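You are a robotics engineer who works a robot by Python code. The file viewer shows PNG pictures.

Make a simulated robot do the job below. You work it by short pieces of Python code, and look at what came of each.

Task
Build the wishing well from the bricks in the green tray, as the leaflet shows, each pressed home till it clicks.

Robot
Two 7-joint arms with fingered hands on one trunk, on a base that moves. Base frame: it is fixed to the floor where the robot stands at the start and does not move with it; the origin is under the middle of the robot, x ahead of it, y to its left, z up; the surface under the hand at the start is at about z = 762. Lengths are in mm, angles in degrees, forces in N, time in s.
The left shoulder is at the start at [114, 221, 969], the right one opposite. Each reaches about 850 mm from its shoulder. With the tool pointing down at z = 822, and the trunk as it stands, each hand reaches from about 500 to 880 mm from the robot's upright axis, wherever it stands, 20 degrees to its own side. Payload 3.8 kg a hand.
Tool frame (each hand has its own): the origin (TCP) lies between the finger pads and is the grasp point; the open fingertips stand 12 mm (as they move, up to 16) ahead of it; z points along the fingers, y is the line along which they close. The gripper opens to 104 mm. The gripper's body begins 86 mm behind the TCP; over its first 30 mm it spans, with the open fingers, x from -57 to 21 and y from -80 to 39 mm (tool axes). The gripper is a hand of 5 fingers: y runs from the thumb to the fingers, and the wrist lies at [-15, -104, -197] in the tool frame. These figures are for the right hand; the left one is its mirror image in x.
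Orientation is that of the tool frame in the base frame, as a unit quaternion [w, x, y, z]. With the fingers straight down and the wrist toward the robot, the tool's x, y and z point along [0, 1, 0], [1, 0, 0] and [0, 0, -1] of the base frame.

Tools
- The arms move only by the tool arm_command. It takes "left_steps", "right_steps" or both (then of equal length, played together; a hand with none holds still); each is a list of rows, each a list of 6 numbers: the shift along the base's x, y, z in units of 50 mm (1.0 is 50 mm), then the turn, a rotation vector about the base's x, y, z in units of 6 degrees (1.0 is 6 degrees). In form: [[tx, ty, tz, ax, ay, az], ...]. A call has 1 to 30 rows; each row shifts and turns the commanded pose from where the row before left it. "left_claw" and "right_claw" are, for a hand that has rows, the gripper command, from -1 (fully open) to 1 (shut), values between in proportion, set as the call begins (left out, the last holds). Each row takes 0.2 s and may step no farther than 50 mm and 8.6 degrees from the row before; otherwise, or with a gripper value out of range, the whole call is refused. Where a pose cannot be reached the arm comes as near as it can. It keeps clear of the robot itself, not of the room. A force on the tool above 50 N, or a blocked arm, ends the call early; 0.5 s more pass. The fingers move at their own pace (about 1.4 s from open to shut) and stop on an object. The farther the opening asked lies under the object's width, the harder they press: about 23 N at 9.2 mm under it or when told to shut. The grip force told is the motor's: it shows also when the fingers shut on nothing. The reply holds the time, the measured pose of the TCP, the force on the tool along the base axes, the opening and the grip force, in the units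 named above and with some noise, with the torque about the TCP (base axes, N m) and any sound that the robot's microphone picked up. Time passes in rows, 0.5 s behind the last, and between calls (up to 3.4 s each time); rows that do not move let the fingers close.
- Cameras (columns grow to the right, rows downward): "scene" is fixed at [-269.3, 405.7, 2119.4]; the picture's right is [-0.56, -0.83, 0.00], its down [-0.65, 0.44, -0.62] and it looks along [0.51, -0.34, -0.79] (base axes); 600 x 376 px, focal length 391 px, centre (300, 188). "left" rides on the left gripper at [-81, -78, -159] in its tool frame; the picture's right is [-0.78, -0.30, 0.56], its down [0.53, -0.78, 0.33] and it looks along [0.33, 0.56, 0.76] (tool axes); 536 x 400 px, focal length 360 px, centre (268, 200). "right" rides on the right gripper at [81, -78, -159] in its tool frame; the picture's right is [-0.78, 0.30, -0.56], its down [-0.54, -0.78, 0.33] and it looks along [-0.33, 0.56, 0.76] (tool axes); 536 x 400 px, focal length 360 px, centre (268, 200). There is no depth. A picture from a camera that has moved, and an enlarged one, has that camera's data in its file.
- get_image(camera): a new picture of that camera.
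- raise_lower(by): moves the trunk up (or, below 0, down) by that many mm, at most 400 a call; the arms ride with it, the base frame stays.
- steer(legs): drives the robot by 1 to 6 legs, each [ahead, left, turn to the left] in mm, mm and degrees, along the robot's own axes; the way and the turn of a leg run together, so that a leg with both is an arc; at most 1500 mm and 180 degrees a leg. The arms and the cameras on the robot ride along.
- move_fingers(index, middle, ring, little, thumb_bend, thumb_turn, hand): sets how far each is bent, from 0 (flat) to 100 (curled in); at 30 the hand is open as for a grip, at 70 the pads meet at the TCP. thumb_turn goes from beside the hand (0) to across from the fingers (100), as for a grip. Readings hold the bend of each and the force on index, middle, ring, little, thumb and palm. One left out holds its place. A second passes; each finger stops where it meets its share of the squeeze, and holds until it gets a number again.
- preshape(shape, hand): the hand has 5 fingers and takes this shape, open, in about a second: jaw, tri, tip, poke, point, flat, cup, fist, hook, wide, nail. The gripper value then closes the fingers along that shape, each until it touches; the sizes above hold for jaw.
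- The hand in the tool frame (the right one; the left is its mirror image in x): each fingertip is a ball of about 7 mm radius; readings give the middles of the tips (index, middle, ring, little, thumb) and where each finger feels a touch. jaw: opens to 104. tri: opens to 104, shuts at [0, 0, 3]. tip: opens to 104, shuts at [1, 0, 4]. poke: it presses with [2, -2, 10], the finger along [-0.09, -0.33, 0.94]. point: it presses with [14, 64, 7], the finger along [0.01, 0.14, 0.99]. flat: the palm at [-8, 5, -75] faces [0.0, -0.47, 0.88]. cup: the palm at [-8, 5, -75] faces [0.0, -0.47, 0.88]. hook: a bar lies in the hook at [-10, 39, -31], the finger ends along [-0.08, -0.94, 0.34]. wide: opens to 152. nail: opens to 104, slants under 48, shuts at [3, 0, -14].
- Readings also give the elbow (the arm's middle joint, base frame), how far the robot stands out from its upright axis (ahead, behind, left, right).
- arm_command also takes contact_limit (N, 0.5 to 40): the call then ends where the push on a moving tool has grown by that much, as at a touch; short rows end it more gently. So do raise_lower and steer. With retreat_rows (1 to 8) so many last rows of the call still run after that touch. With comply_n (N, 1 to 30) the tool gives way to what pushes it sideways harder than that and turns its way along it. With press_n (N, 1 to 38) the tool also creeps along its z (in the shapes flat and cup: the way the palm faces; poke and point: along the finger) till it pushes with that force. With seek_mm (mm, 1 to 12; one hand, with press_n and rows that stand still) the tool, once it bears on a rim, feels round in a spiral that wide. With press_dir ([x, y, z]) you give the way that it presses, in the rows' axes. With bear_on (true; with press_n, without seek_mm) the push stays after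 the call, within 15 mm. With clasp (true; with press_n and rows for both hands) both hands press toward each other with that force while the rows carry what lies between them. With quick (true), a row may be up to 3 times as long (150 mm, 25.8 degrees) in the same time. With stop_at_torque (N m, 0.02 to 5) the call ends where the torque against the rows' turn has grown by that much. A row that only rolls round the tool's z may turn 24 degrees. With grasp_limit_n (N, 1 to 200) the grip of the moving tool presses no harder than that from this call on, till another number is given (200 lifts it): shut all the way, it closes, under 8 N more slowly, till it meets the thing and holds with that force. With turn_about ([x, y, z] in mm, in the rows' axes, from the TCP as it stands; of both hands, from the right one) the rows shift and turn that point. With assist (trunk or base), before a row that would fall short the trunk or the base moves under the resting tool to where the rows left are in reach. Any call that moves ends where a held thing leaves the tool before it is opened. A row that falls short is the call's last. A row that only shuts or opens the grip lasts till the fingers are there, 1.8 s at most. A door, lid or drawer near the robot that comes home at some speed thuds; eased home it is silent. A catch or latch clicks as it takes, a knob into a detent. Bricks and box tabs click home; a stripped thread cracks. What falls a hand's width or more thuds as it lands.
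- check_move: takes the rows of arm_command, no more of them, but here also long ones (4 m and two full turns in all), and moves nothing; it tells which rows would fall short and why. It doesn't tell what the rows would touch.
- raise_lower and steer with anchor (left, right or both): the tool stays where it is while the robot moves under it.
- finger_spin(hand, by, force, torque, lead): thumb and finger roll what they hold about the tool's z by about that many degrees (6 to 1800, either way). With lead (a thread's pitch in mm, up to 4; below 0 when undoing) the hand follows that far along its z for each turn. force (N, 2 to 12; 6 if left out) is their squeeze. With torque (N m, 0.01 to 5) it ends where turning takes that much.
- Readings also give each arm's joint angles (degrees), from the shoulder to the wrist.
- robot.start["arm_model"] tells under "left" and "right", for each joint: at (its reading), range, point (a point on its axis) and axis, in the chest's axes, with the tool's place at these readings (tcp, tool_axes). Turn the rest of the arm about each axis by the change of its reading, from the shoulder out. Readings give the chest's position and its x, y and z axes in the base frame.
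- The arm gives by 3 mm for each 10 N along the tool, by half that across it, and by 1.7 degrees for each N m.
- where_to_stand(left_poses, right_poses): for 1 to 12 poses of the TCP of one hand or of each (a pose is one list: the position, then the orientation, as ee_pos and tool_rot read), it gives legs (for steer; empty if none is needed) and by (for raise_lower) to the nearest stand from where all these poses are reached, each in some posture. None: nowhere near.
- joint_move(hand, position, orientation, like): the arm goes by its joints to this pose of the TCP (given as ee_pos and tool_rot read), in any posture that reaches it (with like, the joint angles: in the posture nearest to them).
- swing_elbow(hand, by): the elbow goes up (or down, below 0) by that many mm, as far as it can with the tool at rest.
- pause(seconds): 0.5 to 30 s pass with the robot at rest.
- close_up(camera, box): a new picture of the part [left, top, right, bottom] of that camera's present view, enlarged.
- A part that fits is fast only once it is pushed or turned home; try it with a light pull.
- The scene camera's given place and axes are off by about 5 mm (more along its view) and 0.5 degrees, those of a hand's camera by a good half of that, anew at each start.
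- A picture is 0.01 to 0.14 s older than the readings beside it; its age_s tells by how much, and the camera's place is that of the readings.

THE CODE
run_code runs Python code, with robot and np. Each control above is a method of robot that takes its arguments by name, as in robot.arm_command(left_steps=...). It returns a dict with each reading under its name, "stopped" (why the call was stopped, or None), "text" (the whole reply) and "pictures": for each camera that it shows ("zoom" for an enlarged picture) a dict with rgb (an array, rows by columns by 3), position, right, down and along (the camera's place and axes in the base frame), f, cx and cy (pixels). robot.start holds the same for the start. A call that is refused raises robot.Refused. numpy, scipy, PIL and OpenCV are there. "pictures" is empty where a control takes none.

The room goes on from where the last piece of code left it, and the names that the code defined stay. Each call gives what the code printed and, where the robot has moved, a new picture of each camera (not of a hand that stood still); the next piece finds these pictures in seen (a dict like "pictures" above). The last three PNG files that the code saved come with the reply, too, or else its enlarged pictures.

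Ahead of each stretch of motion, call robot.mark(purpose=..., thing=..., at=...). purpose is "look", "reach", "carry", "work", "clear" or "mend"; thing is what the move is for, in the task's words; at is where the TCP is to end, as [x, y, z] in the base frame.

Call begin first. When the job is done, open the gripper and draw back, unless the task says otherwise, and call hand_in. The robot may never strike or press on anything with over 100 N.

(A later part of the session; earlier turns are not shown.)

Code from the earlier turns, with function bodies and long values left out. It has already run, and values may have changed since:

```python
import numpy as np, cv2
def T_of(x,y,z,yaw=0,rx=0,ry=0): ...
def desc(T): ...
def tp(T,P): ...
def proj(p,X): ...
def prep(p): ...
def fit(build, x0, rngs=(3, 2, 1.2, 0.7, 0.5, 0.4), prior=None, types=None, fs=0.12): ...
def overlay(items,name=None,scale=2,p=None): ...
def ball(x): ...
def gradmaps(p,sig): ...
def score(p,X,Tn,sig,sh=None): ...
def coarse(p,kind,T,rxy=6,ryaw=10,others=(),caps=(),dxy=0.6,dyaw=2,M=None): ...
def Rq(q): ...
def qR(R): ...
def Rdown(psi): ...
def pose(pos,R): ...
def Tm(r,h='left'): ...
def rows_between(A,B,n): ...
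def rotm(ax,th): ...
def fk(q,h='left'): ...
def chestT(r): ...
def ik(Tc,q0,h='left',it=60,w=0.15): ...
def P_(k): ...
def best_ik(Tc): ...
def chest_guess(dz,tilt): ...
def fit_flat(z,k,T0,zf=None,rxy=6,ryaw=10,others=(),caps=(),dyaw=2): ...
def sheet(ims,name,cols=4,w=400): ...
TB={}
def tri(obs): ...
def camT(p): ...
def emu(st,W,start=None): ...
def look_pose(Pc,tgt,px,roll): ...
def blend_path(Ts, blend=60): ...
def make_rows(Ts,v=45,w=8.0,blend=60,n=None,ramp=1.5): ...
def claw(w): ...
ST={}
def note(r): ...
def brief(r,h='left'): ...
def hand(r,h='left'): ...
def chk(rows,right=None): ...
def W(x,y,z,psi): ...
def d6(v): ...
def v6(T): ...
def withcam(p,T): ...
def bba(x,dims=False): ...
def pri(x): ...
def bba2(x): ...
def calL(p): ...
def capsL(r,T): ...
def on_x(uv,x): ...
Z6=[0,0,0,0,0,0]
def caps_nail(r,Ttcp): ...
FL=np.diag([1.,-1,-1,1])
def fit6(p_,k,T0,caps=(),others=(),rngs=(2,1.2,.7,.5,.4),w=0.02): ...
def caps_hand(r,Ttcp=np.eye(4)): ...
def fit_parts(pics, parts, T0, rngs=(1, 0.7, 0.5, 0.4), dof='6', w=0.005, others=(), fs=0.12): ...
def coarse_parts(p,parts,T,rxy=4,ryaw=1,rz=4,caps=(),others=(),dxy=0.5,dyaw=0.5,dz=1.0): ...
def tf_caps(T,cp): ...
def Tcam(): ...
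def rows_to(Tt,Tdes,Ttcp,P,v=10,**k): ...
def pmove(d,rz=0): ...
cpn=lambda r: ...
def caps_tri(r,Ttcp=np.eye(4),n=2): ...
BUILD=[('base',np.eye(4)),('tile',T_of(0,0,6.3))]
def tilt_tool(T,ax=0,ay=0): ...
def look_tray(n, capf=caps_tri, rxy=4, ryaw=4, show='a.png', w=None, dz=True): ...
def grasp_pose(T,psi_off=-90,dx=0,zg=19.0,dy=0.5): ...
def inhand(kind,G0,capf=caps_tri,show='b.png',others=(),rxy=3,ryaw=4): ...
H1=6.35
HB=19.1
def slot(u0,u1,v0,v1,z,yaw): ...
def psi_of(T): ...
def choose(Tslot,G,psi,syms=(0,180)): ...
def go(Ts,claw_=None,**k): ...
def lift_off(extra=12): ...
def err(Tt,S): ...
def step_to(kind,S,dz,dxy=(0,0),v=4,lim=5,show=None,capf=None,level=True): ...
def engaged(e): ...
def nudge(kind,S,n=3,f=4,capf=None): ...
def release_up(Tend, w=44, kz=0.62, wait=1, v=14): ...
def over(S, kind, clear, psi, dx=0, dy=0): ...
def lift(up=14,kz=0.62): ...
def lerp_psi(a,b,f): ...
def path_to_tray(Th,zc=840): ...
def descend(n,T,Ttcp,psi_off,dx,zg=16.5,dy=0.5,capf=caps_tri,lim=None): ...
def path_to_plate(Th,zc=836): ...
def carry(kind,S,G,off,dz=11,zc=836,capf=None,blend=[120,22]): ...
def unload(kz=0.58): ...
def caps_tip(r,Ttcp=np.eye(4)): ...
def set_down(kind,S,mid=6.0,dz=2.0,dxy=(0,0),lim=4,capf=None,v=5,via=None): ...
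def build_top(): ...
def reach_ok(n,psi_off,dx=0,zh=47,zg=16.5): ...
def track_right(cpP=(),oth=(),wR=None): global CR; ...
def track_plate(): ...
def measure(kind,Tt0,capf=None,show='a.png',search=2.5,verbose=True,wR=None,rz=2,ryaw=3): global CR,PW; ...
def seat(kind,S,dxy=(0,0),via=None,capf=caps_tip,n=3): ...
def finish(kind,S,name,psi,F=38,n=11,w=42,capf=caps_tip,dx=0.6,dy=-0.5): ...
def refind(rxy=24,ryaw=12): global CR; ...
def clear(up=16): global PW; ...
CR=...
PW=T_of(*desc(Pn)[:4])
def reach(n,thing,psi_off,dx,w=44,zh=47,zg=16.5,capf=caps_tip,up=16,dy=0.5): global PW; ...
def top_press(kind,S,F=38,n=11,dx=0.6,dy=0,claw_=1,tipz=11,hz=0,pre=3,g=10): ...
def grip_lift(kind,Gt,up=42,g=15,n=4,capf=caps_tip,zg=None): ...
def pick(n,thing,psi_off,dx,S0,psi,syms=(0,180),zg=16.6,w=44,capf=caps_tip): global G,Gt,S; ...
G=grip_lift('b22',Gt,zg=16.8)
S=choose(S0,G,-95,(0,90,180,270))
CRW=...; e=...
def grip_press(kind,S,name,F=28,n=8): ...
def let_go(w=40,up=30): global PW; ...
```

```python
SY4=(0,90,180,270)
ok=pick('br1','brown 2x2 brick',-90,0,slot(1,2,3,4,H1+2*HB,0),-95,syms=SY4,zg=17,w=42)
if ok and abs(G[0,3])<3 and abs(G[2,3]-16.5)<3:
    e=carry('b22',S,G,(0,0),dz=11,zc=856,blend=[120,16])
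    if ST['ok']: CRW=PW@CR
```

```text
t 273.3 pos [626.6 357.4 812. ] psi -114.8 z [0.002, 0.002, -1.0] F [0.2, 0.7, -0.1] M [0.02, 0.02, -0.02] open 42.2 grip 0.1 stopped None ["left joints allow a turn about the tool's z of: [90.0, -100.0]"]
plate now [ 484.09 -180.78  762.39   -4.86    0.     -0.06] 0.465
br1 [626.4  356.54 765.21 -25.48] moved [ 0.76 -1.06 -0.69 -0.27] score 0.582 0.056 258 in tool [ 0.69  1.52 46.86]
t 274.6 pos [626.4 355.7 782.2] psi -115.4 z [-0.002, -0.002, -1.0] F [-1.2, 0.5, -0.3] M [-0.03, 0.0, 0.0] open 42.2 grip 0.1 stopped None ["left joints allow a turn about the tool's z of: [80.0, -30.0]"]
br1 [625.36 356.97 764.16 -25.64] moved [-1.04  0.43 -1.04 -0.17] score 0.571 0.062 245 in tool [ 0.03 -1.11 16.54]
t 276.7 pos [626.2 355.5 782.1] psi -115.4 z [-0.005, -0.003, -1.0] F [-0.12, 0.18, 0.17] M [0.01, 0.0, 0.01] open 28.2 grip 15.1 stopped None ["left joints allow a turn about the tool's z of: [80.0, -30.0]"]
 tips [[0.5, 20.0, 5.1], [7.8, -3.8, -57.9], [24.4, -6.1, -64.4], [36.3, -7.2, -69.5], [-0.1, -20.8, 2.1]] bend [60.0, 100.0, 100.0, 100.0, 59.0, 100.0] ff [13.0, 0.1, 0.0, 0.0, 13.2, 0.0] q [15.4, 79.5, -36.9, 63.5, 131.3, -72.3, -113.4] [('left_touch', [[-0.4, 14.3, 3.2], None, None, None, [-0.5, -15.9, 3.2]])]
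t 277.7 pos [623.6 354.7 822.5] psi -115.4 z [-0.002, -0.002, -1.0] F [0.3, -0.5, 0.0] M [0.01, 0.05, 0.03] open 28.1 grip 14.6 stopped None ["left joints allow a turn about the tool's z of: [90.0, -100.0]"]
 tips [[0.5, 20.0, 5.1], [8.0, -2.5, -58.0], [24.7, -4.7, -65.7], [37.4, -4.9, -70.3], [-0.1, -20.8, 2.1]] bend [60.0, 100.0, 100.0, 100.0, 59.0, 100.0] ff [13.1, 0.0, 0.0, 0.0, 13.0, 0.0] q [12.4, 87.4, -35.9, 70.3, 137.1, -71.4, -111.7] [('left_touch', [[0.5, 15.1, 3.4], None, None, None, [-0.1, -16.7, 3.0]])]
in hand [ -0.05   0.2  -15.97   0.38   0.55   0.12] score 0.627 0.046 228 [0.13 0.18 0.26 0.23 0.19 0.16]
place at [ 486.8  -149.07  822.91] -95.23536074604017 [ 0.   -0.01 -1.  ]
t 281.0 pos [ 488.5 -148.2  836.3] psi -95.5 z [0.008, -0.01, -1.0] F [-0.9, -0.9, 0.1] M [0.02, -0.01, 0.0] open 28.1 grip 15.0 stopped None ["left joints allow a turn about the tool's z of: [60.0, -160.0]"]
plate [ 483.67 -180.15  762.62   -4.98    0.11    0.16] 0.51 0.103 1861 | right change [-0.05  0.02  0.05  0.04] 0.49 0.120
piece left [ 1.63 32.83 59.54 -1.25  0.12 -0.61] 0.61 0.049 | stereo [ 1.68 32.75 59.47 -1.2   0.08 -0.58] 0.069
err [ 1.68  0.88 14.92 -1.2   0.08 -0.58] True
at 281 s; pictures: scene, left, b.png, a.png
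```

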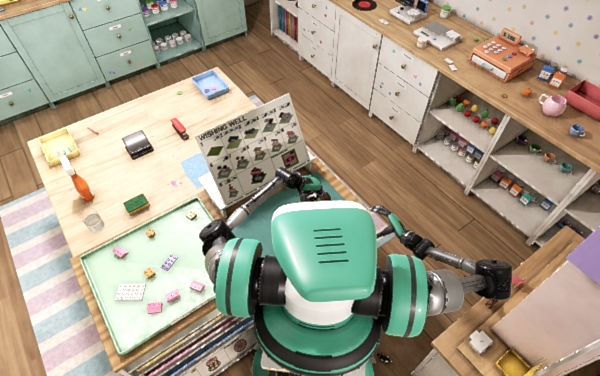

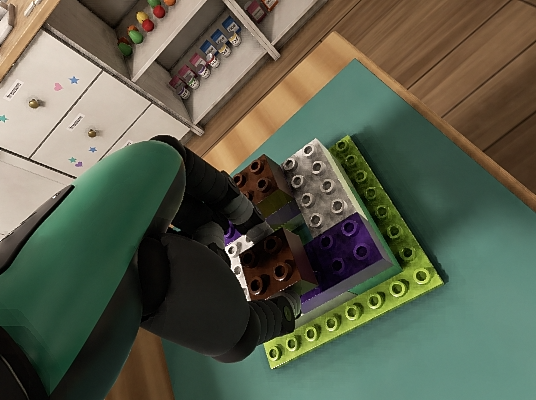

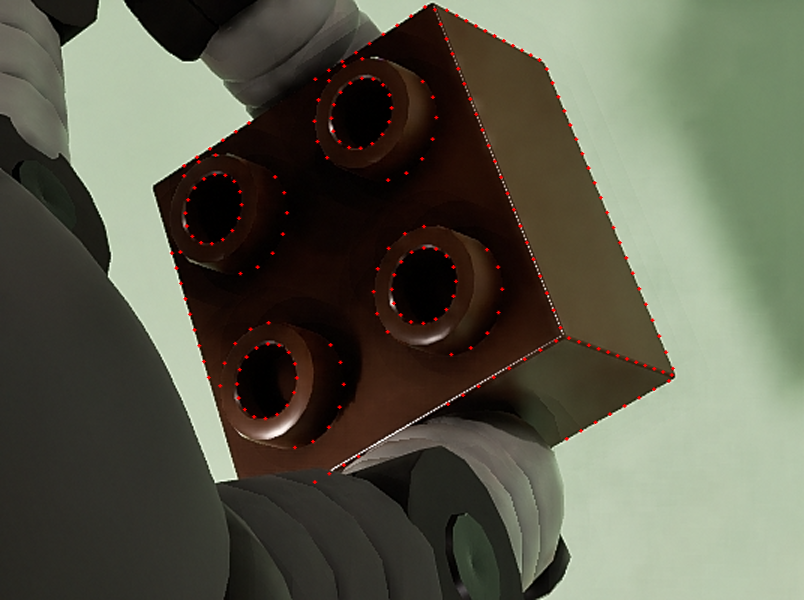

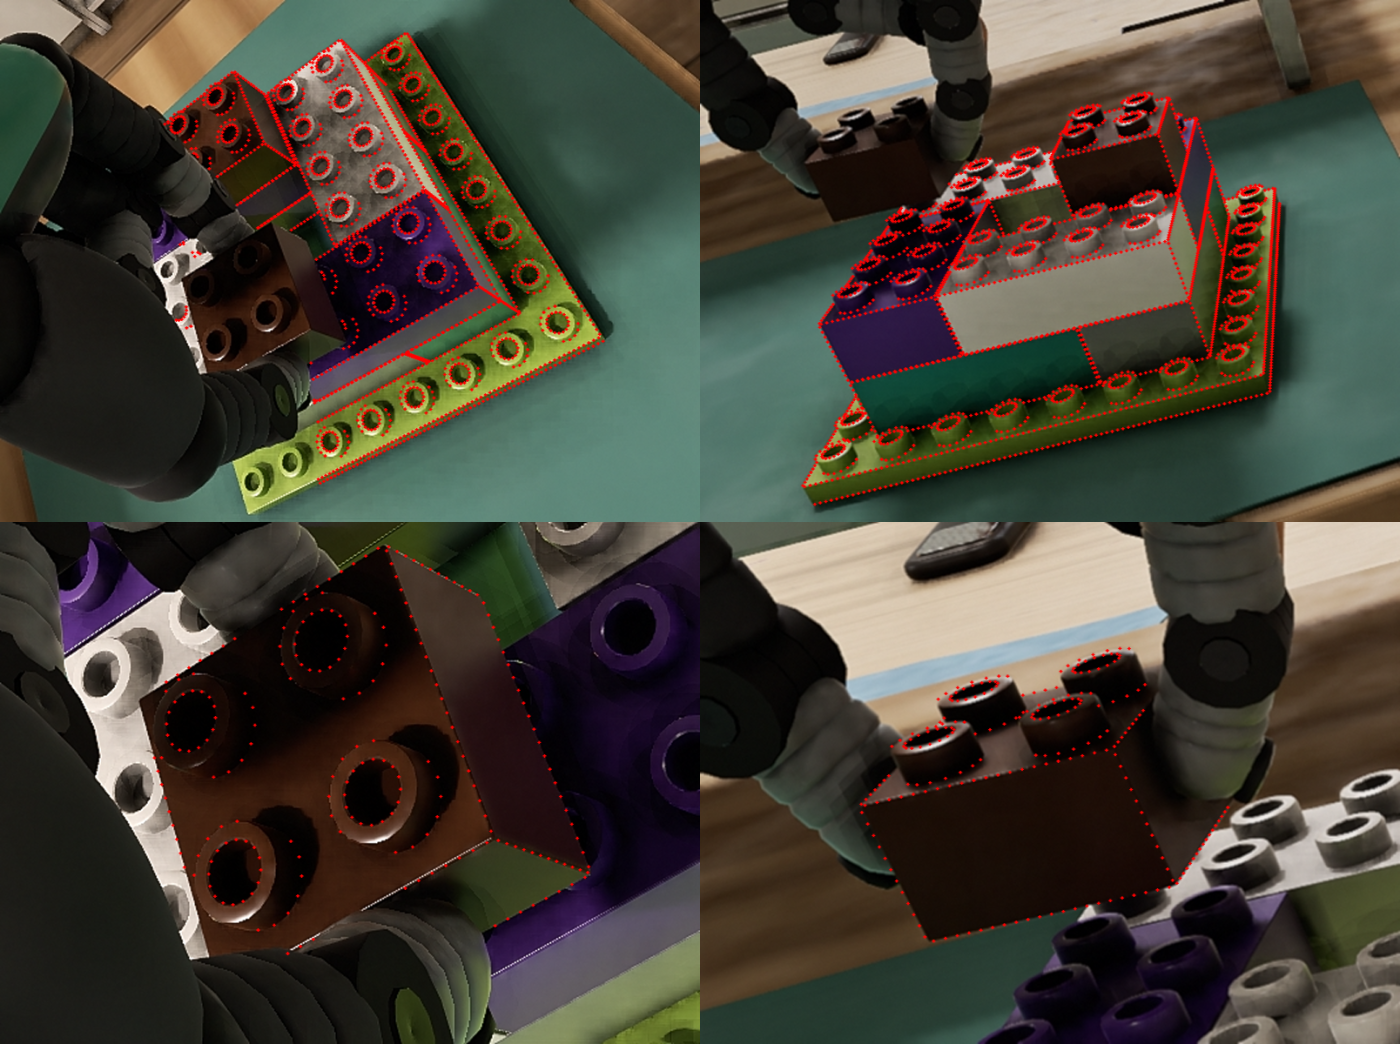

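```python
def grip_push(kind,S,name,d=13.5,g=18):
    r=note(robot.arm_command(left_steps=[[0,0,-d/4/50,0,0,0]]*4+[Z6],grasp_limit_n=g,left_claw=1)); brief(r); hand(r); heard='click' in r['text']
    Tt,P,Ttcp=measure(kind,T_of(0,0,0.8)@S); e=err(Tt,S); print('err',e,'in hand',desc(FL@P@Tt))
    ok=heard and abs(e[2])<0.35
    if ok: BUILD.append((kind,S.copy())); del TB[name]
    print('DONE' if ok else 'NOT HOME'); return ok
e=seat('b22',S)
if engaged(e) and ST['ok']: ok=grip_push('b22',S,'br1')
```

```text
t 282.6 pos [ 486.6 -149.6  825.2] psi -94.4 z [-0.005, -0.014, -1.0] F [0.0, 0.4, 1.9] M [-0.01, 0.02, 0.0] open 28.2 grip 14.8 stopped stopped in row 4 (left hand): the force on the tool changed by as much as was asked; the commanded pose now lies on the row's line, as far along as the tool got ["left joints allow a turn about the tool's z of: [60.0, -150.0]", "stopped in row 4 (left hand): the force on the tool changed by as much as was asked; the commanded pose now lies on the row's line, as far along as the tool got"]
plate [ 483.45 -180.98  761.27   -5.11    0.15    0.19] 0.50 0.105 1739 | right change [ 0.38 -0.04 -0.07 -0.1 ] 0.50 0.118
piece left [-0.   31.76 47.8  -0.17 -0.05  0.53] 0.64 0.048 | stereo [ 0.03 31.72 47.82 -0.09 -0.1   0.48] 0.07
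err [ 0.03 -0.15  3.27 -0.09 -0.1   0.48] True
engaged True
 tips [[0.0, 18.8, 2.8], [7.6, -2.2, -59.0], [25.0, -3.9, -64.8], [37.4, -4.9, -70.3], [-0.1, -20.8, 2.1]] bend [60.0, 100.0, 100.0, 100.0, 59.0, 100.0] ff [13.3, 0.0, 0.0, 0.0, 13.7, 0.0] q [49.8, 28.5, -51.8, 80.5, 62.0, -57.6, -19.9] [('left_touch', [[-0.2, 15.2, 3.9], None, None, None, [-0.1, -16.1, 3.0]])]
t 283.7 pos [ 487.3 -150.3  819.9] psi -94.1 z [-0.001, -0.02, -1.0] F [-0.5, 4.2, 16.4] M [0.09, 0.03, 0.01] open 28.5 grip 18.4 stopped None ["left joints allow a turn about the tool's z of: [60.0, -150.0]", 'heard: click']
 tips [[-1.2, 18.6, 2.7], [7.6, -2.2, -59.0], [25.0, -3.9, -64.8], [37.4, -4.9, -70.3], [-0.4, -21.8, 1.7]] bend [61.0, 100.0, 100.0, 100.0, 57.0, 100.0] ff [15.8, 0.0, 0.1, 0.0, 20.3, 0.0] q [49.4, 28.0, -51.8, 79.2, 62.0, -56.5, -20.8] [('left_touch', [[-1.3, 15.6, 2.8], None, None, None, [0.4, -17.2, 1.9]])]
plate [ 483.85 -179.87  760.49   -5.04    0.11    0.18] 0.49 0.102 1721 | right change [ 1.1  -0.83 -1.13 -0.01] 0.49 0.118
piece left [-0.24 32.05 44.84 -0.18  0.46  0.11] 0.58 0.049 | stereo [-0.   31.66 44.49 -0.19 -0.03  0.03] 0.066
err [-0.   -0.21 -0.06 -0.19 -0.03  0.03] in hand [ -0.55   1.38 -14.02  -0.99   1.15   0.11]
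DONE
at 284 s; pictures: scene, left, a.png
```

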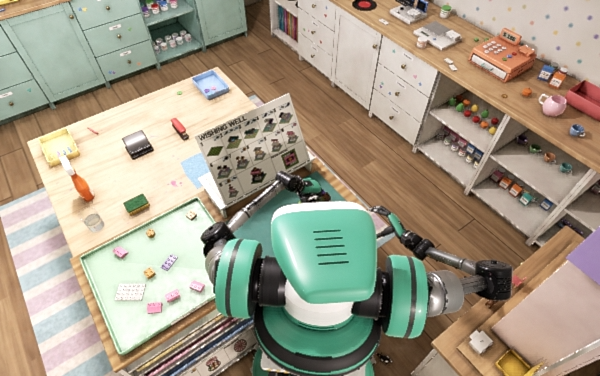

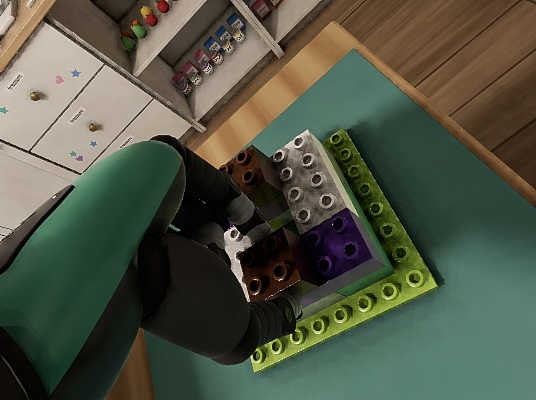

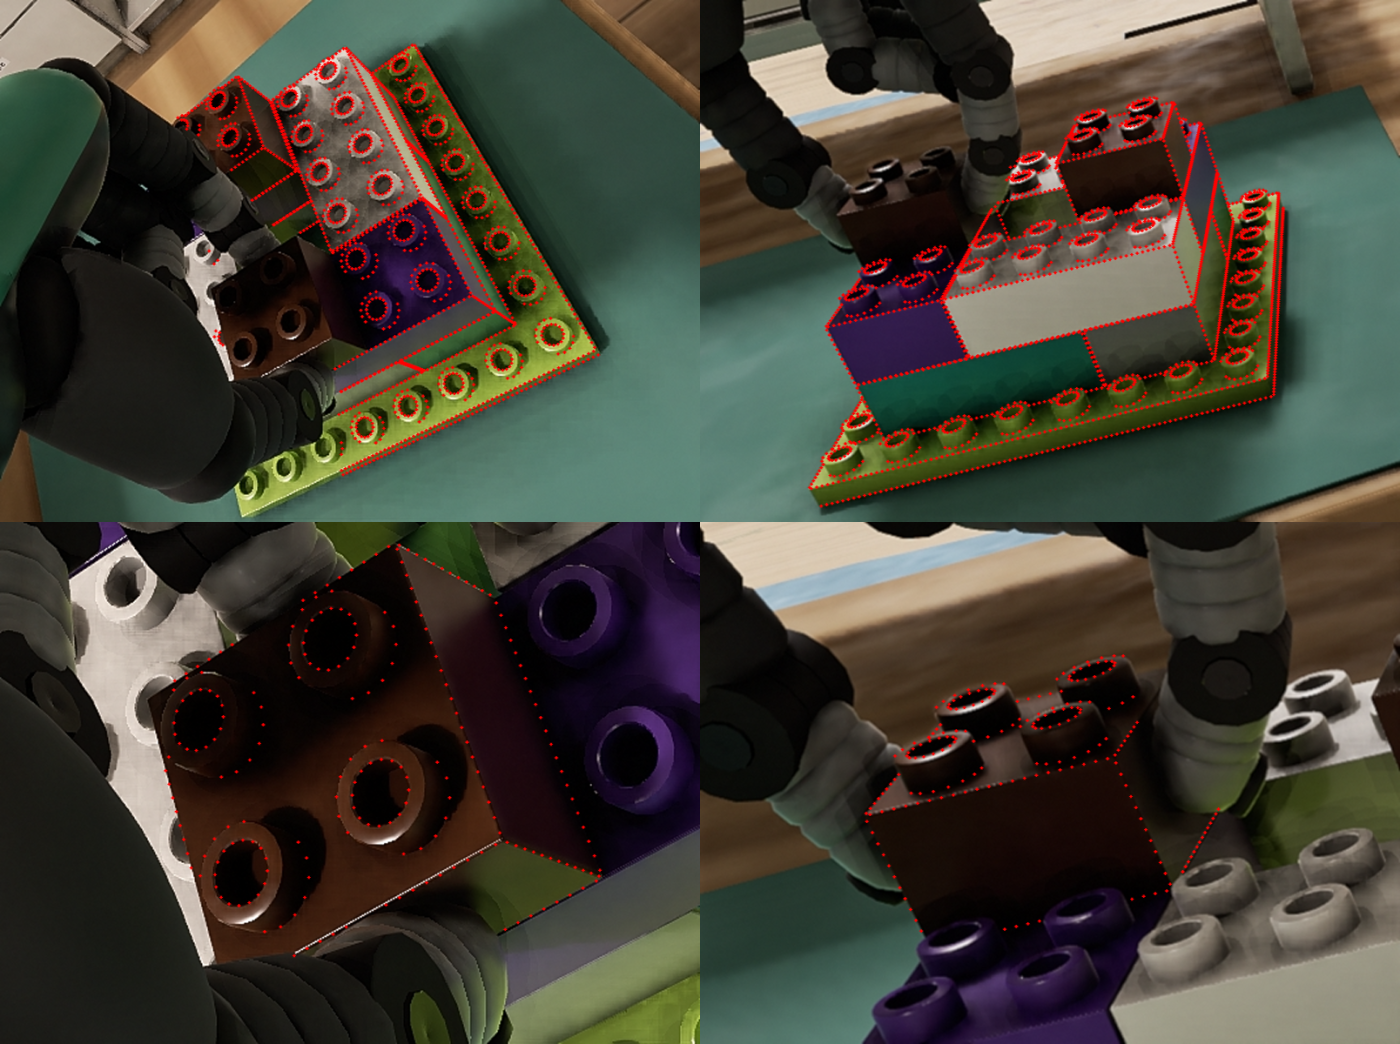

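```python
def unload(kz=0.6):
    F=np.array(ST['r']['left_ft_force']); d=np.array([F[0]*0.1,F[1]*0.1,max(0,F[2]-1)*kz])
    r=note(robot.arm_command(left_steps=[[float(x) for x in d/100]+[0,0,0]]*2)); brief(r); return r
def via_xy(X):
    if X[0]<520: return (X[0]*0.5+250,185)
    return (520,185) if X[1]>420 else (522,min(245,X[1]-20))
def path_to_tray(Th,zc=840):
    T=Tm(ST['r']); p0,p1=psi_of(T),psi_of(Th); zc=max(zc,T[2,3]); vx,vy=via_xy(Th[:3,3])
    a=np.hypot(vx-T[0,3],vy-T[1,3]); b=np.hypot(vx-Th[0,3],vy-Th[1,3]); f=a/(a+b)
    Ta=W(T[0,3],T[1,3]+25,zc,p0); Tb=W(vx,vy,min(zc,max(850,zc-25)),lerp_psi(p0,p1,min(0.8,f))); Tc=Th.copy(); Tc[2,3]=max(Th[2,3]+12,min(zc,835))
    return [T,Ta,Tb,Tc,Th]
def path_to_plate(Th,zc=836):
    T=Tm(ST['r']); p0,p1=psi_of(T),psi_of(Th); vx,vy=via_xy(T[:3,3])
    a=np.hypot(vx-T[0,3],vy-T[1,3]); b=np.hypot(vx-Th[0,3],vy-Th[1,3]); f=a/(a+b)
    Tb=W(vx,vy,zc-5,lerp_psi(p0,p1,np.clip(f,0.15,0.8))); Tc=Th.copy(); Tc[2,3]=max(zc,Th[2,3]+15)
    return [T,Tb,Tc,Th]
HP=np.array([[50,42,-35],[58,35,-90],[57,39,-116],[0,58,-40],[-24,50,-50],[57,-80,-116],[-21,-80,-116],[-95,-90,-159],[0,-68,-50],[45,0,-15]],float)
def stand_clear(Ts,blend):
    D,_=blend_path(Ts,blend); X=np.vstack([tp(T,HP) for T in D]); x0=627+np.maximum(0,X[:,2]-880)*0.3
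    return np.hypot(np.maximum(0,x0-X[:,0]),np.maximum(0,X[:,1]-172)).min()
print(let_go(w=38))
Th=grasp_pose(TB['or2'],-90,0,47); c=stand_clear(path_to_tray(Th,860),[20,120,25]); print('stand clearance',c)
if c>20: ok=pick('or2','orange 2x2 brick',-90,0,slot(5,6,3,4,H1+3*HB,0),-95,syms=SY4,zg=17,w=42)
```

```text
t 284.4 pos [ 487.6 -150.1  820.8] psi -94.4 z [-0.003, -0.014, -1.0] F [0.1, 0.2, 2.5] M [-0.01, -0.03, 0.01] open 28.2 grip 17.8 stopped None ["left joints allow a turn about the tool's z of: [60.0, -150.0]"]
t 285.7 pos [ 486.5 -148.3  852.6] psi -94.0 z [-0.006, 0.004, -1.0] F [-0.3, 1.3, 0.7] M [0.06, 0.01, 0.05] open 38.5 grip 0.1 stopped None ["left joints allow a turn about the tool's z of: [70.0, -160.0]"]
 tips [[0.0, 24.8, 3.6], [7.9, -3.7, -51.8], [24.5, -5.6, -61.5], [37.1, -6.6, -67.2], [-0.1, -27.0, 3.1]] bend [56.0, 96.0, 99.0, 100.0, 54.0, 100.0] ff [0.0, 0.0, 0.0, 0.1, 0.0, 0.0] q [51.7, 29.1, -51.1, 83.0, 61.9, -61.5, -17.2] []
plate now [ 484.33 -179.85  762.19   -5.11    0.      0.03] 0.467
True
stand clearance 30.233505668967805
t 289.2 pos [736.1 287.8 811.5] psi -70.0 z [0.003, -0.004, -1.0] F [0.4, 0.5, 0.3] M [-0.03, -0.04, 0.01] open 41.4 grip 0.2 stopped None ["left joints allow a turn about the tool's z of: [30.0, -20.0]"]
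plate now [ 484.27 -179.92  762.44   -5.13    0.01   -0.06] 0.482
or2 [736.09 286.67 764.51  20.15] moved [ 0.44  0.08 -1.39  0.13] score 0.563 0.052 262 in tool [ 0.23  1.77 45.15]
t 290.3 pos [738.5 284.  782.2] psi -70.0 z [0.004, -0.001, -1.0] F [0.1, 0.3, 0.1] M [-0.01, 0.0, -0.02] open 41.4 grip 0.0 stopped None ["left joints allow a turn about the tool's z of: [20.0, -20.0]"]
or2 [737.02 286.52 765.92  20.23] moved [ 0.93 -0.14  1.41  0.08] score 0.566 0.061 251 in tool [-0.56 -1.97 17.42]
t 292.1 pos [738.4 283.9 782.4] psi -70.0 z [0.004, -0.001, -1.0] F [-0.23, 0.01, -0.1] M [0.03, 0.01, -0.02] open 29.1 grip 14.7 stopped None ["left joints allow a turn about the tool's z of: [20.0, -20.0]"]
 tips [[-1.6, 21.4, 3.8], [9.0, -4.0, -56.0], [24.8, -6.6, -63.2], [36.1, -6.4, -68.4], [-0.3, -18.9, 1.5]] bend [59.0, 99.0, 100.0, 100.0, 60.0, 100.0] ff [13.6, 0.0, 0.1, 0.0, 13.6, 0.0] q [36.2, 71.0, -48.5, 56.7, 122.3, -48.2, -70.2] [('left_touch', [[-1.3, 16.8, 4.1], None, None, None, [0.2, -13.8, 1.8]])]
t 293.1 pos [737.  284.6 824.7] psi -70.1 z [0.006, -0.001, -1.0] F [0.5, 0.2, 0.3] M [0.01, 0.0, 0.0] open 28.6 grip 14.5 stopped None ["left joints allow a turn about the tool's z of: [30.0, -20.0]"]
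 tips [[-1.6, 21.4, 3.8], [9.5, -2.1, -59.1], [24.8, -4.7, -65.7], [37.4, -5.6, -70.4], [-0.3, -18.9, 1.5]] bend [59.0, 100.0, 100.0, 100.0, 60.0, 100.0] ff [13.5, 0.1, 0.0, 0.0, 13.4, 0.0] q [36.8, 76.2, -47.5, 63.1, 121.1, -49.5, -65.0] [('left_touch', [[-0.6, 16.8, 4.3], None, None, None, [0.1, -13.4, 3.2]])]
in hand [ -1.04  -1.47 -17.01  -0.73   0.43   0.49] score 0.594 0.059 230 [0.13 0.16 0.25 0.23 0.18 0.16]
place at [ 482.44 -210.14  843.09] -94.3987677630873 [ 0.01 -0.01 -1.  ]
at 293 s; pictures: scene, left, a.png, b.png
```

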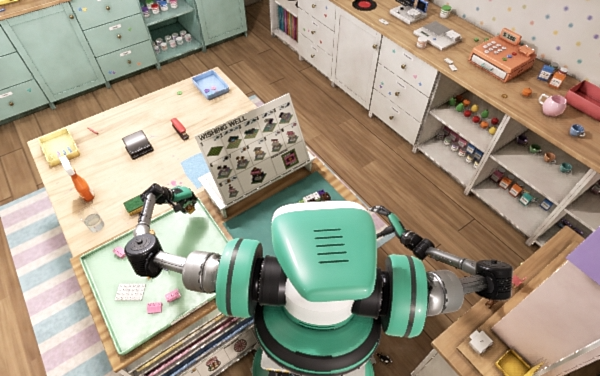

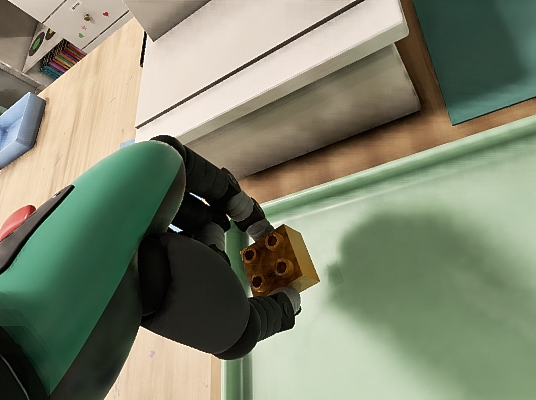

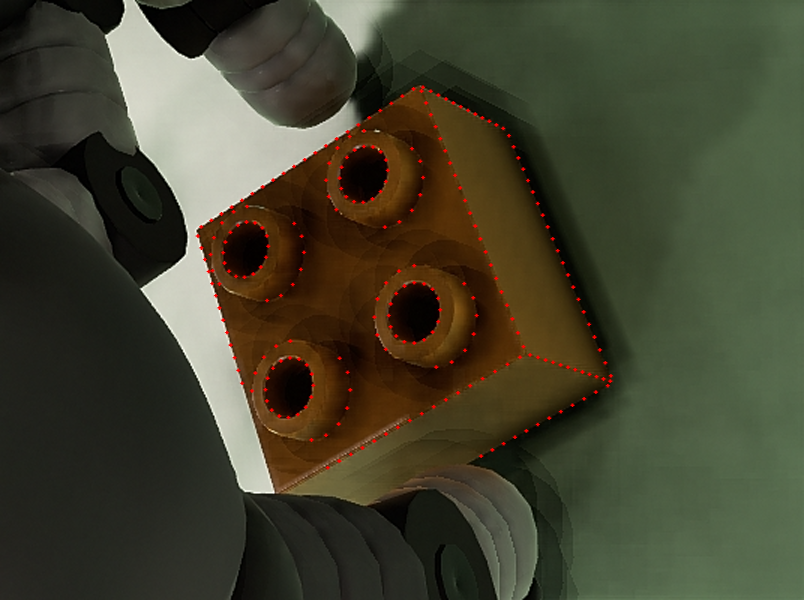

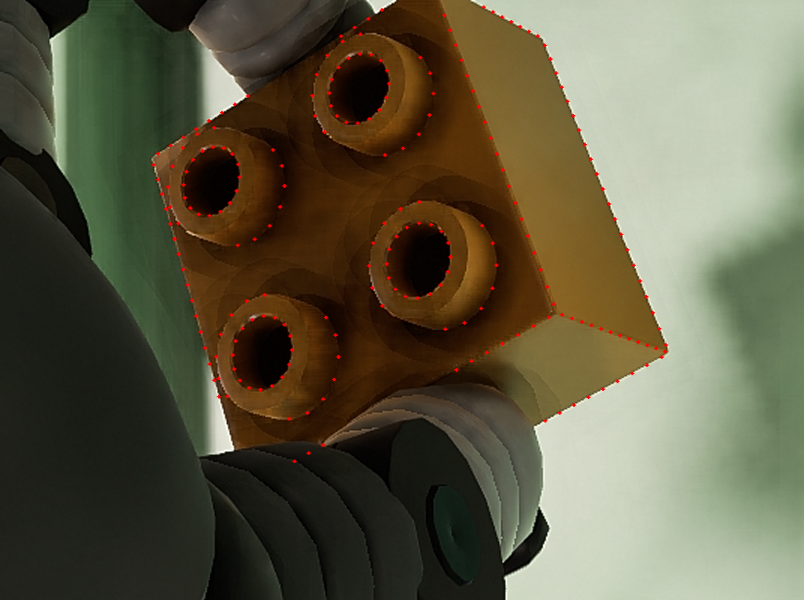

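```python
def place22(kind,name,zc,d=13.5):
    global CRW
    e=carry(kind,S,G,(0,0),dz=10,zc=zc,blend=[120,16])
    if e is None or not ST['ok'] or np.hypot(e[0],e[1])>5 or e[2]<6: return False
    CRW=PW@CR; e=seat(kind,S)
    if not(engaged(e) and ST['ok']): return False
    return grip_push(kind,S,name,d=d)
ok=place22('b22','or2',872)
```

```text
t 297.0 pos [ 481.6 -209.4  854.1] psi -94.1 z [0.004, -0.006, -1.0] F [-0.5, 0.1, 0.1] M [0.04, -0.01, 0.02] open 28.6 grip 15.2 stopped None ["left joints allow a turn about the tool's z of: [40.0, -130.0]"]
plate [ 483.61 -181.18  761.47   -4.97    0.05    0.14] 0.52 0.094 1453 | right change [ 0.02 -0.16  0.01 -0.  ] 0.48 0.120
piece left [ -0.81 -30.83  73.87   0.29   0.52   0.4 ] 0.62 0.050 | stereo [ -0.83 -30.81  73.94   0.34   0.42   0.36] 0.068
err [-0.83  1.06 10.29  0.34  0.42  0.36] True
t 298.0 pos [ 482.5 -210.4  846.1] psi -94.5 z [0.011, -0.014, -1.0] F [-0.2, 0.9, 2.1] M [0.02, 0.01, 0.04] open 28.8 grip 15.1 stopped None ["left joints allow a turn about the tool's z of: [40.0, -120.0]"]
plate [ 484.67 -181.07  759.47   -4.99    0.06    0.17] 0.53 0.096 1421 | right change [ 0.14 -0.07 -0.3  -0.  ] 0.47 0.120
piece left [  0.35 -32.28  67.48  -0.2    0.32  -0.01] 0.60 0.048 | stereo [  0.34 -32.29  67.52  -0.16   0.24  -0.02] 0.064
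err [ 0.34 -0.42  3.87 -0.16  0.24 -0.02] True
t 299.0 pos [ 481.7 -211.8  844.1] psi -94.5 z [0.011, -0.014, -1.0] F [-0.1, 1.34, 4.05] M [0.03, -0.01, 0.0] open 28.8 grip 14.8 stopped None ["left joints allow a turn about the tool's z of: [40.0, -120.0]"]
plate [ 483.7  -181.42  761.77   -4.9     0.04    0.13] 0.50 0.094 1410 | right change [ 0.21 -0.26  0.04  0.05] 0.47 0.120
piece left [ -0.04 -31.87  66.84  -0.02   0.25   0.76] 0.64 0.050 | stereo [ -0.06 -31.86  66.9    0.03   0.17   0.71] 0.065
err [-0.06  0.01  3.25  0.03  0.17  0.71]
engaged True
 tips [[-1.6, 21.4, 3.8], [9.5, -2.1, -59.1], [24.8, -4.7, -65.7], [37.4, -5.6, -70.4], [0.3, -19.2, 2.7]] bend [59.0, 100.0, 100.0, 100.0, 60.0, 100.0] ff [13.1, 0.0, 0.1, 0.0, 14.1, 0.0] q [54.3, 15.5, -48.0, 68.1, 55.9, -60.9, -22.3] [('left_touch', [[-0.9, 17.1, 3.4], None, None, None, [-0.1, -13.9, 3.3]])]
t 300.1 pos [ 481.4 -211.3  840.8] psi -94.5 z [0.013, -0.021, -1.0] F [-0.5, 2.9, 18.4] M [0.1, -0.02, -0.01] open 28.7 grip 18.2 stopped None ["left joints allow a turn about the tool's z of: [40.0, -120.0]", 'heard: click']
 tips [[-0.5, 20.0, 2.5], [9.5, -2.1, -59.1], [24.8, -4.7, -65.7], [36.7, -5.9, -70.7], [0.1, -19.4, 2.1]] bend [60.0, 100.0, 100.0, 100.0, 60.0, 100.0] ff [18.0, 0.0, 0.0, 0.0, 20.4, 0.0] q [53.9, 15.2, -48.0, 67.2, 55.9, -59.8, -23.0] [('left_touch', [[-0.4, 16.9, 2.8], None, None, None, [0.0, -14.3, 3.8]])]
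plate [ 485.28 -180.66  761.05   -4.96    0.22    0.09] 0.52 0.094 1352 | right change [ 1.02 -0.8  -1.07  0.01] 0.49 0.120
piece left [  0.05 -32.03  63.34   0.25  -0.07  -0.04] 0.64 0.046 | stereo [ -0.1  -31.89  63.61   0.27  -0.09  -0.02] 0.063
err [-0.1  -0.01 -0.04  0.27 -0.09 -0.02] in hand [ -0.45  -0.56 -15.32  -0.17   1.14   1.01]
DONE
at 300 s; pictures: scene, left, a.png
```

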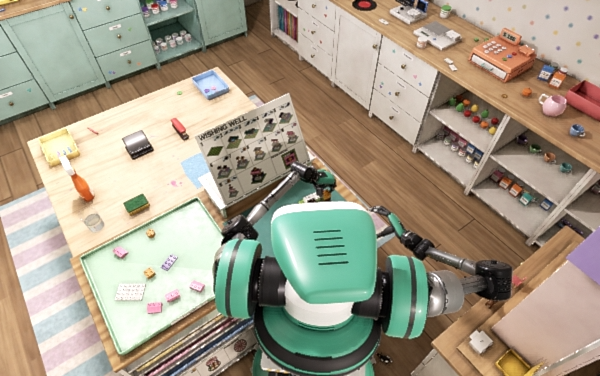

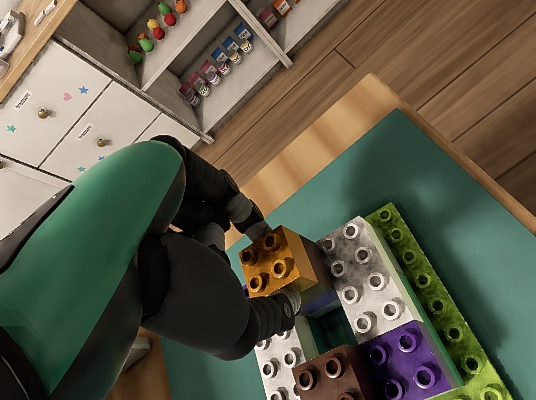

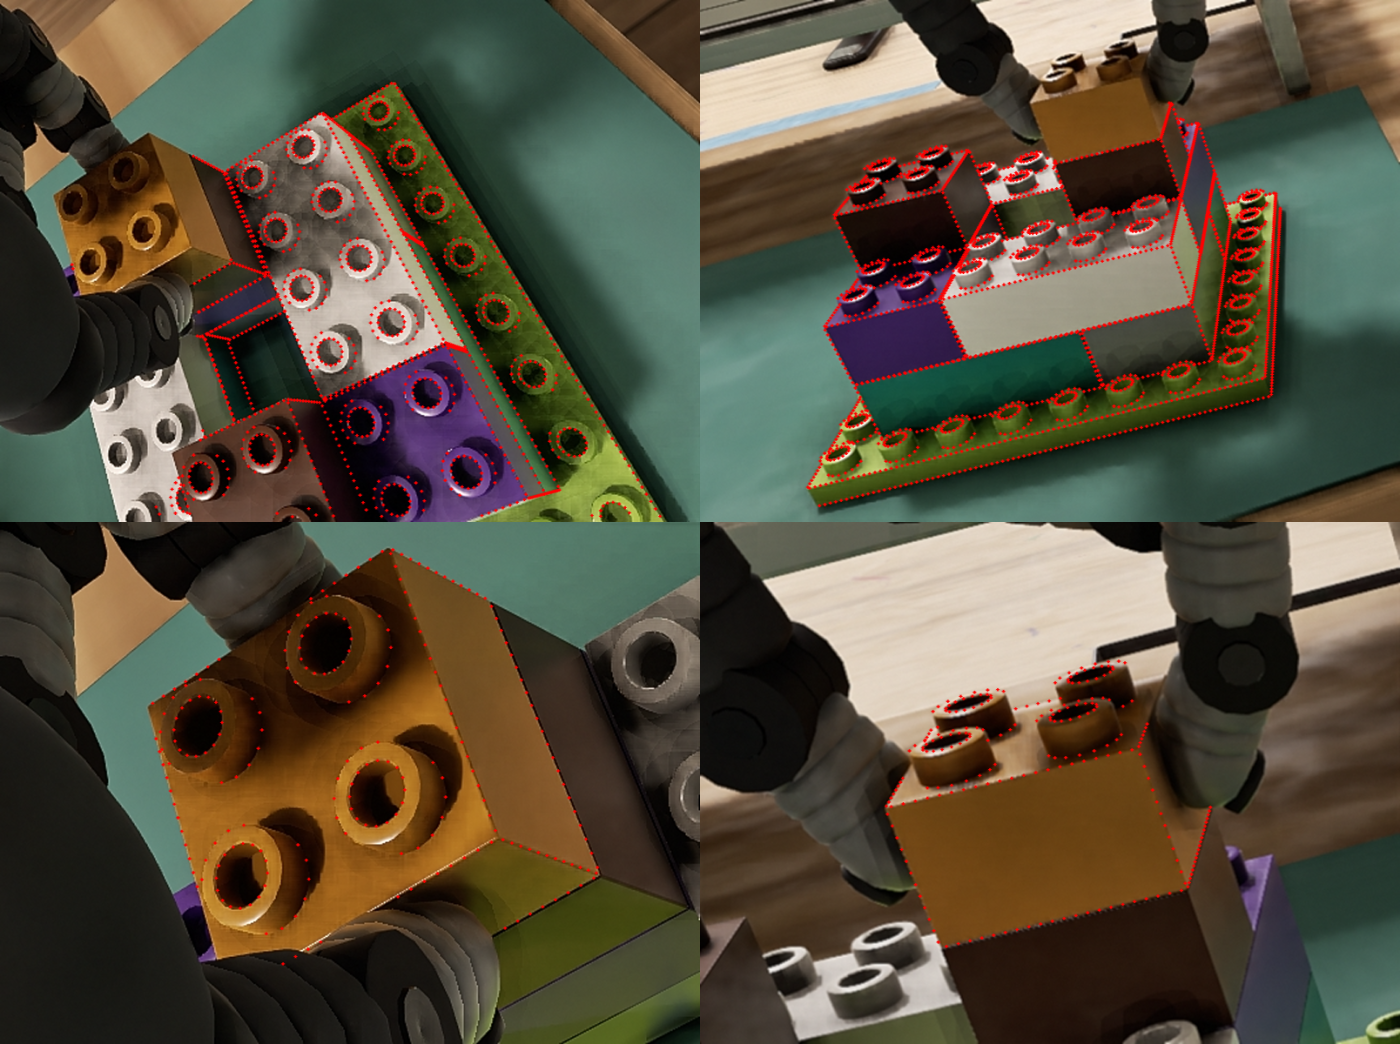

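```python
if let_go(w=40):
    ok=pick('or1','orange 2x2 brick',-90,0,slot(1,2,3,4,H1+3*HB,0),-95,syms=SY4,zg=17,w=42)
```

```text
t 300.8 pos [ 481.7 -213.1  841.4] psi -94.6 z [0.009, -0.014, -1.0] F [-1.4, -0.6, 3.4] M [0.0, -0.02, -0.03] open 28.1 grip 18.1 stopped None ["left joints allow a turn about the tool's z of: [40.0, -120.0]"]
t 302.1 pos [ 481.9 -210.3  870.5] psi -94.1 z [0.002, -0.006, -1.0] F [-0.7, 0.5, -0.6] M [-0.02, 0.0, -0.02] open 39.5 grip 0.0 stopped None ["left joints allow a turn about the tool's z of: [40.0, -130.0]"]
 tips [[0.1, 26.3, 4.4], [8.7, -4.1, -53.4], [25.1, -7.0, -60.9], [36.8, -8.0, -67.4], [0.3, -26.7, 2.7]] bend [55.0, 97.0, 99.0, 100.0, 55.0, 100.0] ff [0.0, 0.0, 0.1, 0.1, 0.1, 0.1] q [55.7, 16.3, -47.0, 71.0, 56.1, -64.7, -19.8] []
plate now [ 483.79 -181.3   761.17   -4.92   -0.02   -0.03] 0.448
t 306.5 pos [581.5 521.2 812.5] psi -80.6 z [-0.005, 0.008, -1.0] F [-1.7, -0.7, -0.7] M [0.03, -0.01, 0.0] open 43.4 grip 0.1 stopped None ["left joints allow a turn about the tool's z of: [90.0, -80.0]"]
plate now [ 483.8  -181.27  761.73   -4.94   -0.04   -0.1 ] 0.459
or1 [582.82 520.71 765.83   9.51] moved [-0.06 -1.64 -0.07 -0.07] score 0.629 0.059 256 in tool [ 0.75 -0.12 47.41]
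t 307.8 pos [583.2 524.4 782.3] psi -80.5 z [-0.001, -0.006, -1.0] F [-0.2, 0.7, 0.2] M [-0.03, -0.04, 0.0] open 43.4 grip 0.0 stopped None ["left joints allow a turn about the tool's z of: [80.0, -80.0]"]
or1 [583.48 522.38 765.06   9.45] moved [ 0.66  1.67 -0.77 -0.06] score 0.615 0.056 263 in tool [-0.65  0.6  17.22]
t 309.9 pos [583.2 524.6 782.2] psi -80.5 z [-0.001, -0.006, -1.0] F [-0.02, 0.05, 0.18] M [-0.02, 0.0, 0.04] open 26.4 grip 14.8 stopped None ["left joints allow a turn about the tool's z of: [80.0, -80.0]"]
 tips [[0.4, 19.6, 4.2], [9.1, -2.4, -57.3], [23.7, -6.3, -63.8], [36.0, -7.7, -68.3], [0.0, -20.7, 2.6]] bend [59.0, 100.0, 100.0, 100.0, 60.0, 100.0] ff [14.0, 0.0, 0.1, 0.0, 14.1, 0.1] q [90.5, 105.5, -131.5, 66.6, 159.5, -57.9, -116.3] [('left_touch', [[0.0, 16.8, 4.2], None, None, None, [0.1, -15.7, 2.9]])]
t 311.0 pos [581.8 523.9 824.4] psi -80.4 z [0.002, -0.004, -1.0] F [0.1, 1.1, -0.5] M [-0.01, 0.04, 0.01] open 26.4 grip 15.0 stopped None ["left joints allow a turn about the tool's z of: [90.0, -90.0]"]
 tips [[0.4, 19.6, 4.2], [8.8, -2.1, -58.8], [24.6, -5.4, -64.7], [37.3, -5.2, -72.0], [0.0, -20.7, 2.6]] bend [59.0, 100.0, 100.0, 100.0, 60.0, 100.0] ff [13.8, 0.0, 0.0, 0.0, 13.9, 0.0] q [85.4, 111.7, -118.3, 73.0, 150.5, -60.5, -108.6] [('left_touch', [[-0.2, 16.4, 3.9], None, None, None, [0.0, -15.5, 3.4]])]
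in hand [ -0.43  -0.3  -17.2    0.46   0.42  -0.27] score 0.619 0.042 237 [0.12 0.16 0.23 0.23 0.17 0.14]
place at [ 487.09 -149.14  842.57] -95.3914057805578 [-0.01 -0.01 -1.  ]
at 311 s; pictures: scene, left, a.png, b.png
```

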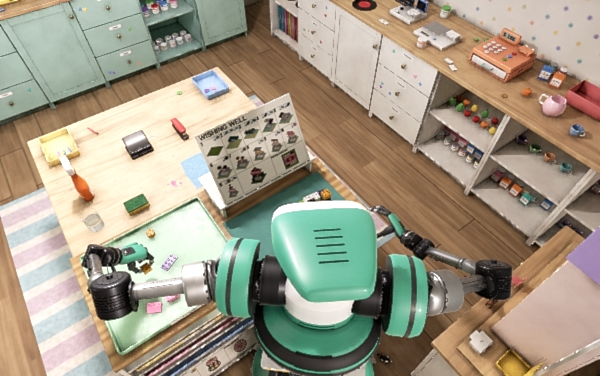

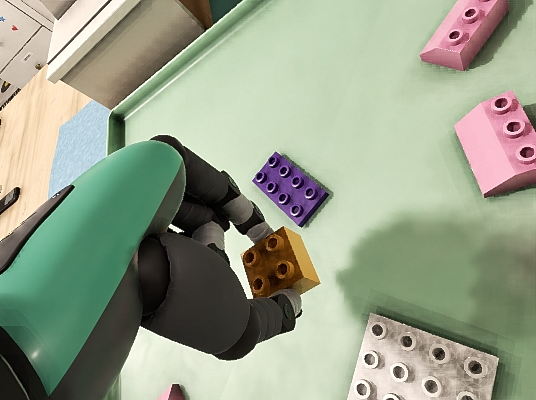

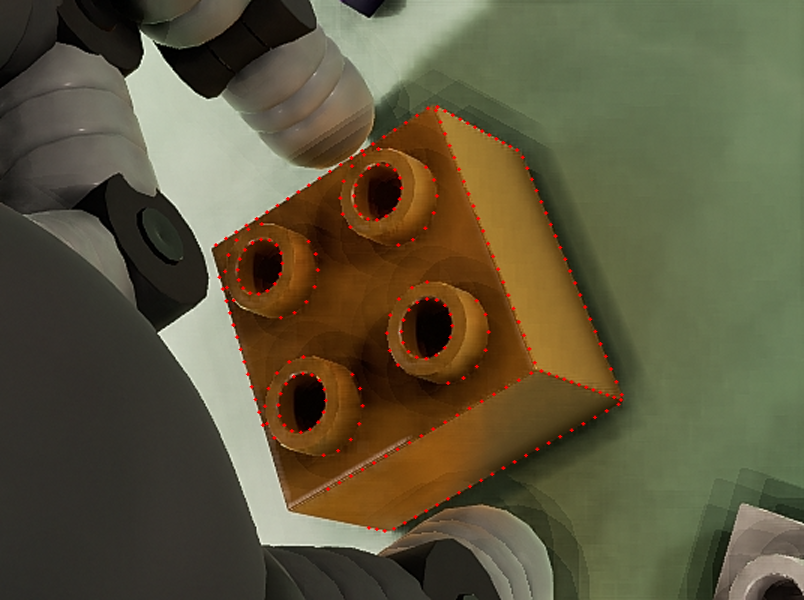

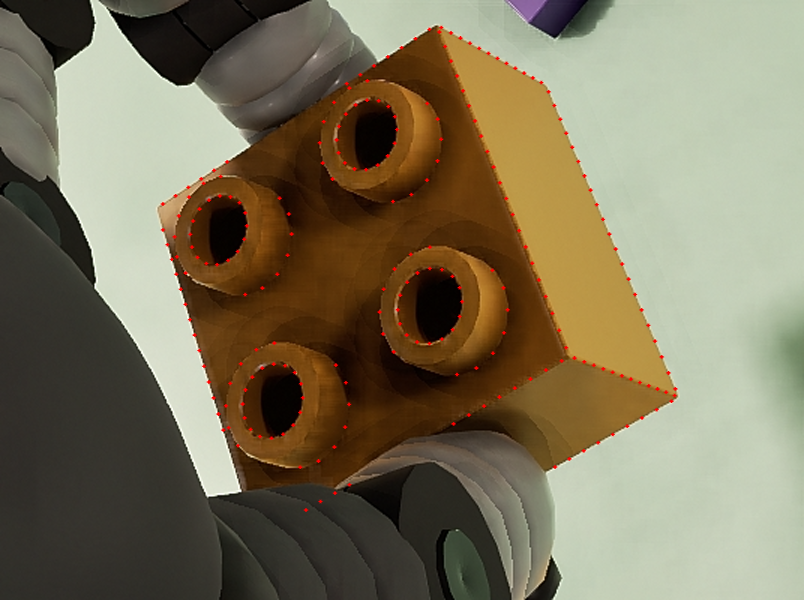

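```python
ok=place22('b22','or1',876)
```

```text
t 315.0 pos [ 486.6 -150.6  852.4] psi -95.7 z [-0.012, -0.007, -1.0] F [-0.8, 0.5, 0.3] M [0.03, -0.05, -0.03] open 25.6 grip 14.7 stopped None ["left joints allow a turn about the tool's z of: [60.0, -160.0]"]
plate [ 485.18 -181.23  761.93   -5.02    0.06    0.05] 0.52 0.105 1865 | right change [-0.11 -0.19 -0.3   0.02] 0.45 0.125
piece left [ 0.98 30.36 72.85 -1.72  0.24  0.09] 0.57 0.048 | stereo [ 0.95 30.39 72.96 -1.59  0.17  0.03] 0.071
err [ 0.95 -1.48  9.31 -1.59  0.17  0.03] True
t 316.1 pos [ 487.  -150.   845.2] psi -93.9 z [-0.006, -0.012, -1.0] F [-0.4, 0.4, 0.8] M [-0.04, 0.01, 0.01] open 25.6 grip 15.0 stopped None ["left joints allow a turn about the tool's z of: [70.0, -160.0]"]
plate [ 484.14 -180.82  761.82   -5.07    0.07    0.01] 0.49 0.106 1986 | right change [ 0.44  0.01 -0.15 -0.07] 0.46 0.123
piece left [ 0.01 31.76 67.13 -0.07 -0.12  0.87] 0.58 0.052 | stereo [-0.01 31.78 67.21  0.   -0.16  0.84] 0.07
err [-0.01 -0.1   3.56  0.   -0.16  0.84] True
engaged True
 tips [[0.4, 19.6, 4.2], [8.8, -2.1, -58.8], [25.4, -4.8, -64.5], [37.3, -5.2, -72.0], [1.5, -21.7, 3.1]] bend [60.0, 100.0, 100.0, 100.0, 61.0, 100.0] ff [14.3, 0.0, 0.0, 0.0, 13.7, 0.0] q [74.4, 37.1, -86.1, 82.8, 81.1, -42.1, -10.1] [('left_touch', [[0.3, 16.3, 4.0], None, None, None, [1.2, -16.0, 3.3]])]
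t 317.3 pos [ 487.4 -149.2  840.6] psi -93.9 z [-0.005, -0.016, -1.0] F [-1.6, 1.4, 15.5] M [0.08, -0.02, 0.0] open 26.2 grip 17.9 stopped None ["left joints allow a turn about the tool's z of: [60.0, -150.0]", 'heard: click']
 tips [[0.4, 19.6, 4.2], [8.8, -2.1, -58.8], [25.4, -4.8, -64.5], [37.3, -5.2, -72.0], [1.5, -21.7, 3.1]] bend [60.0, 100.0, 100.0, 100.0, 61.0, 100.0] ff [18.4, 0.0, 0.0, 0.0, 19.7, 0.1] q [73.6, 36.6, -85.9, 81.9, 80.9, -41.4, -10.7] [('left_touch', [[-0.6, 15.5, 3.1], None, None, None, [0.5, -15.8, 3.7]])]
plate [ 484.28 -180.38  760.68   -5.1     0.13    0.14] 0.50 0.107 1952 | right change [ 0.83 -0.64 -0.74  0.02] 0.47 0.124
piece left [ 0.04 31.66 63.44 -0.03  0.05  0.01] 0.59 0.050 | stereo [-0.03 31.7  63.57  0.03 -0.02  0.1 ] 0.064
err [-0.03 -0.18 -0.08  0.03 -0.02  0.1 ] in hand [  0.03   0.33 -15.61  -1.19   0.96   0.05]
DONE
at 317 s; pictures: scene, left, a.png
```

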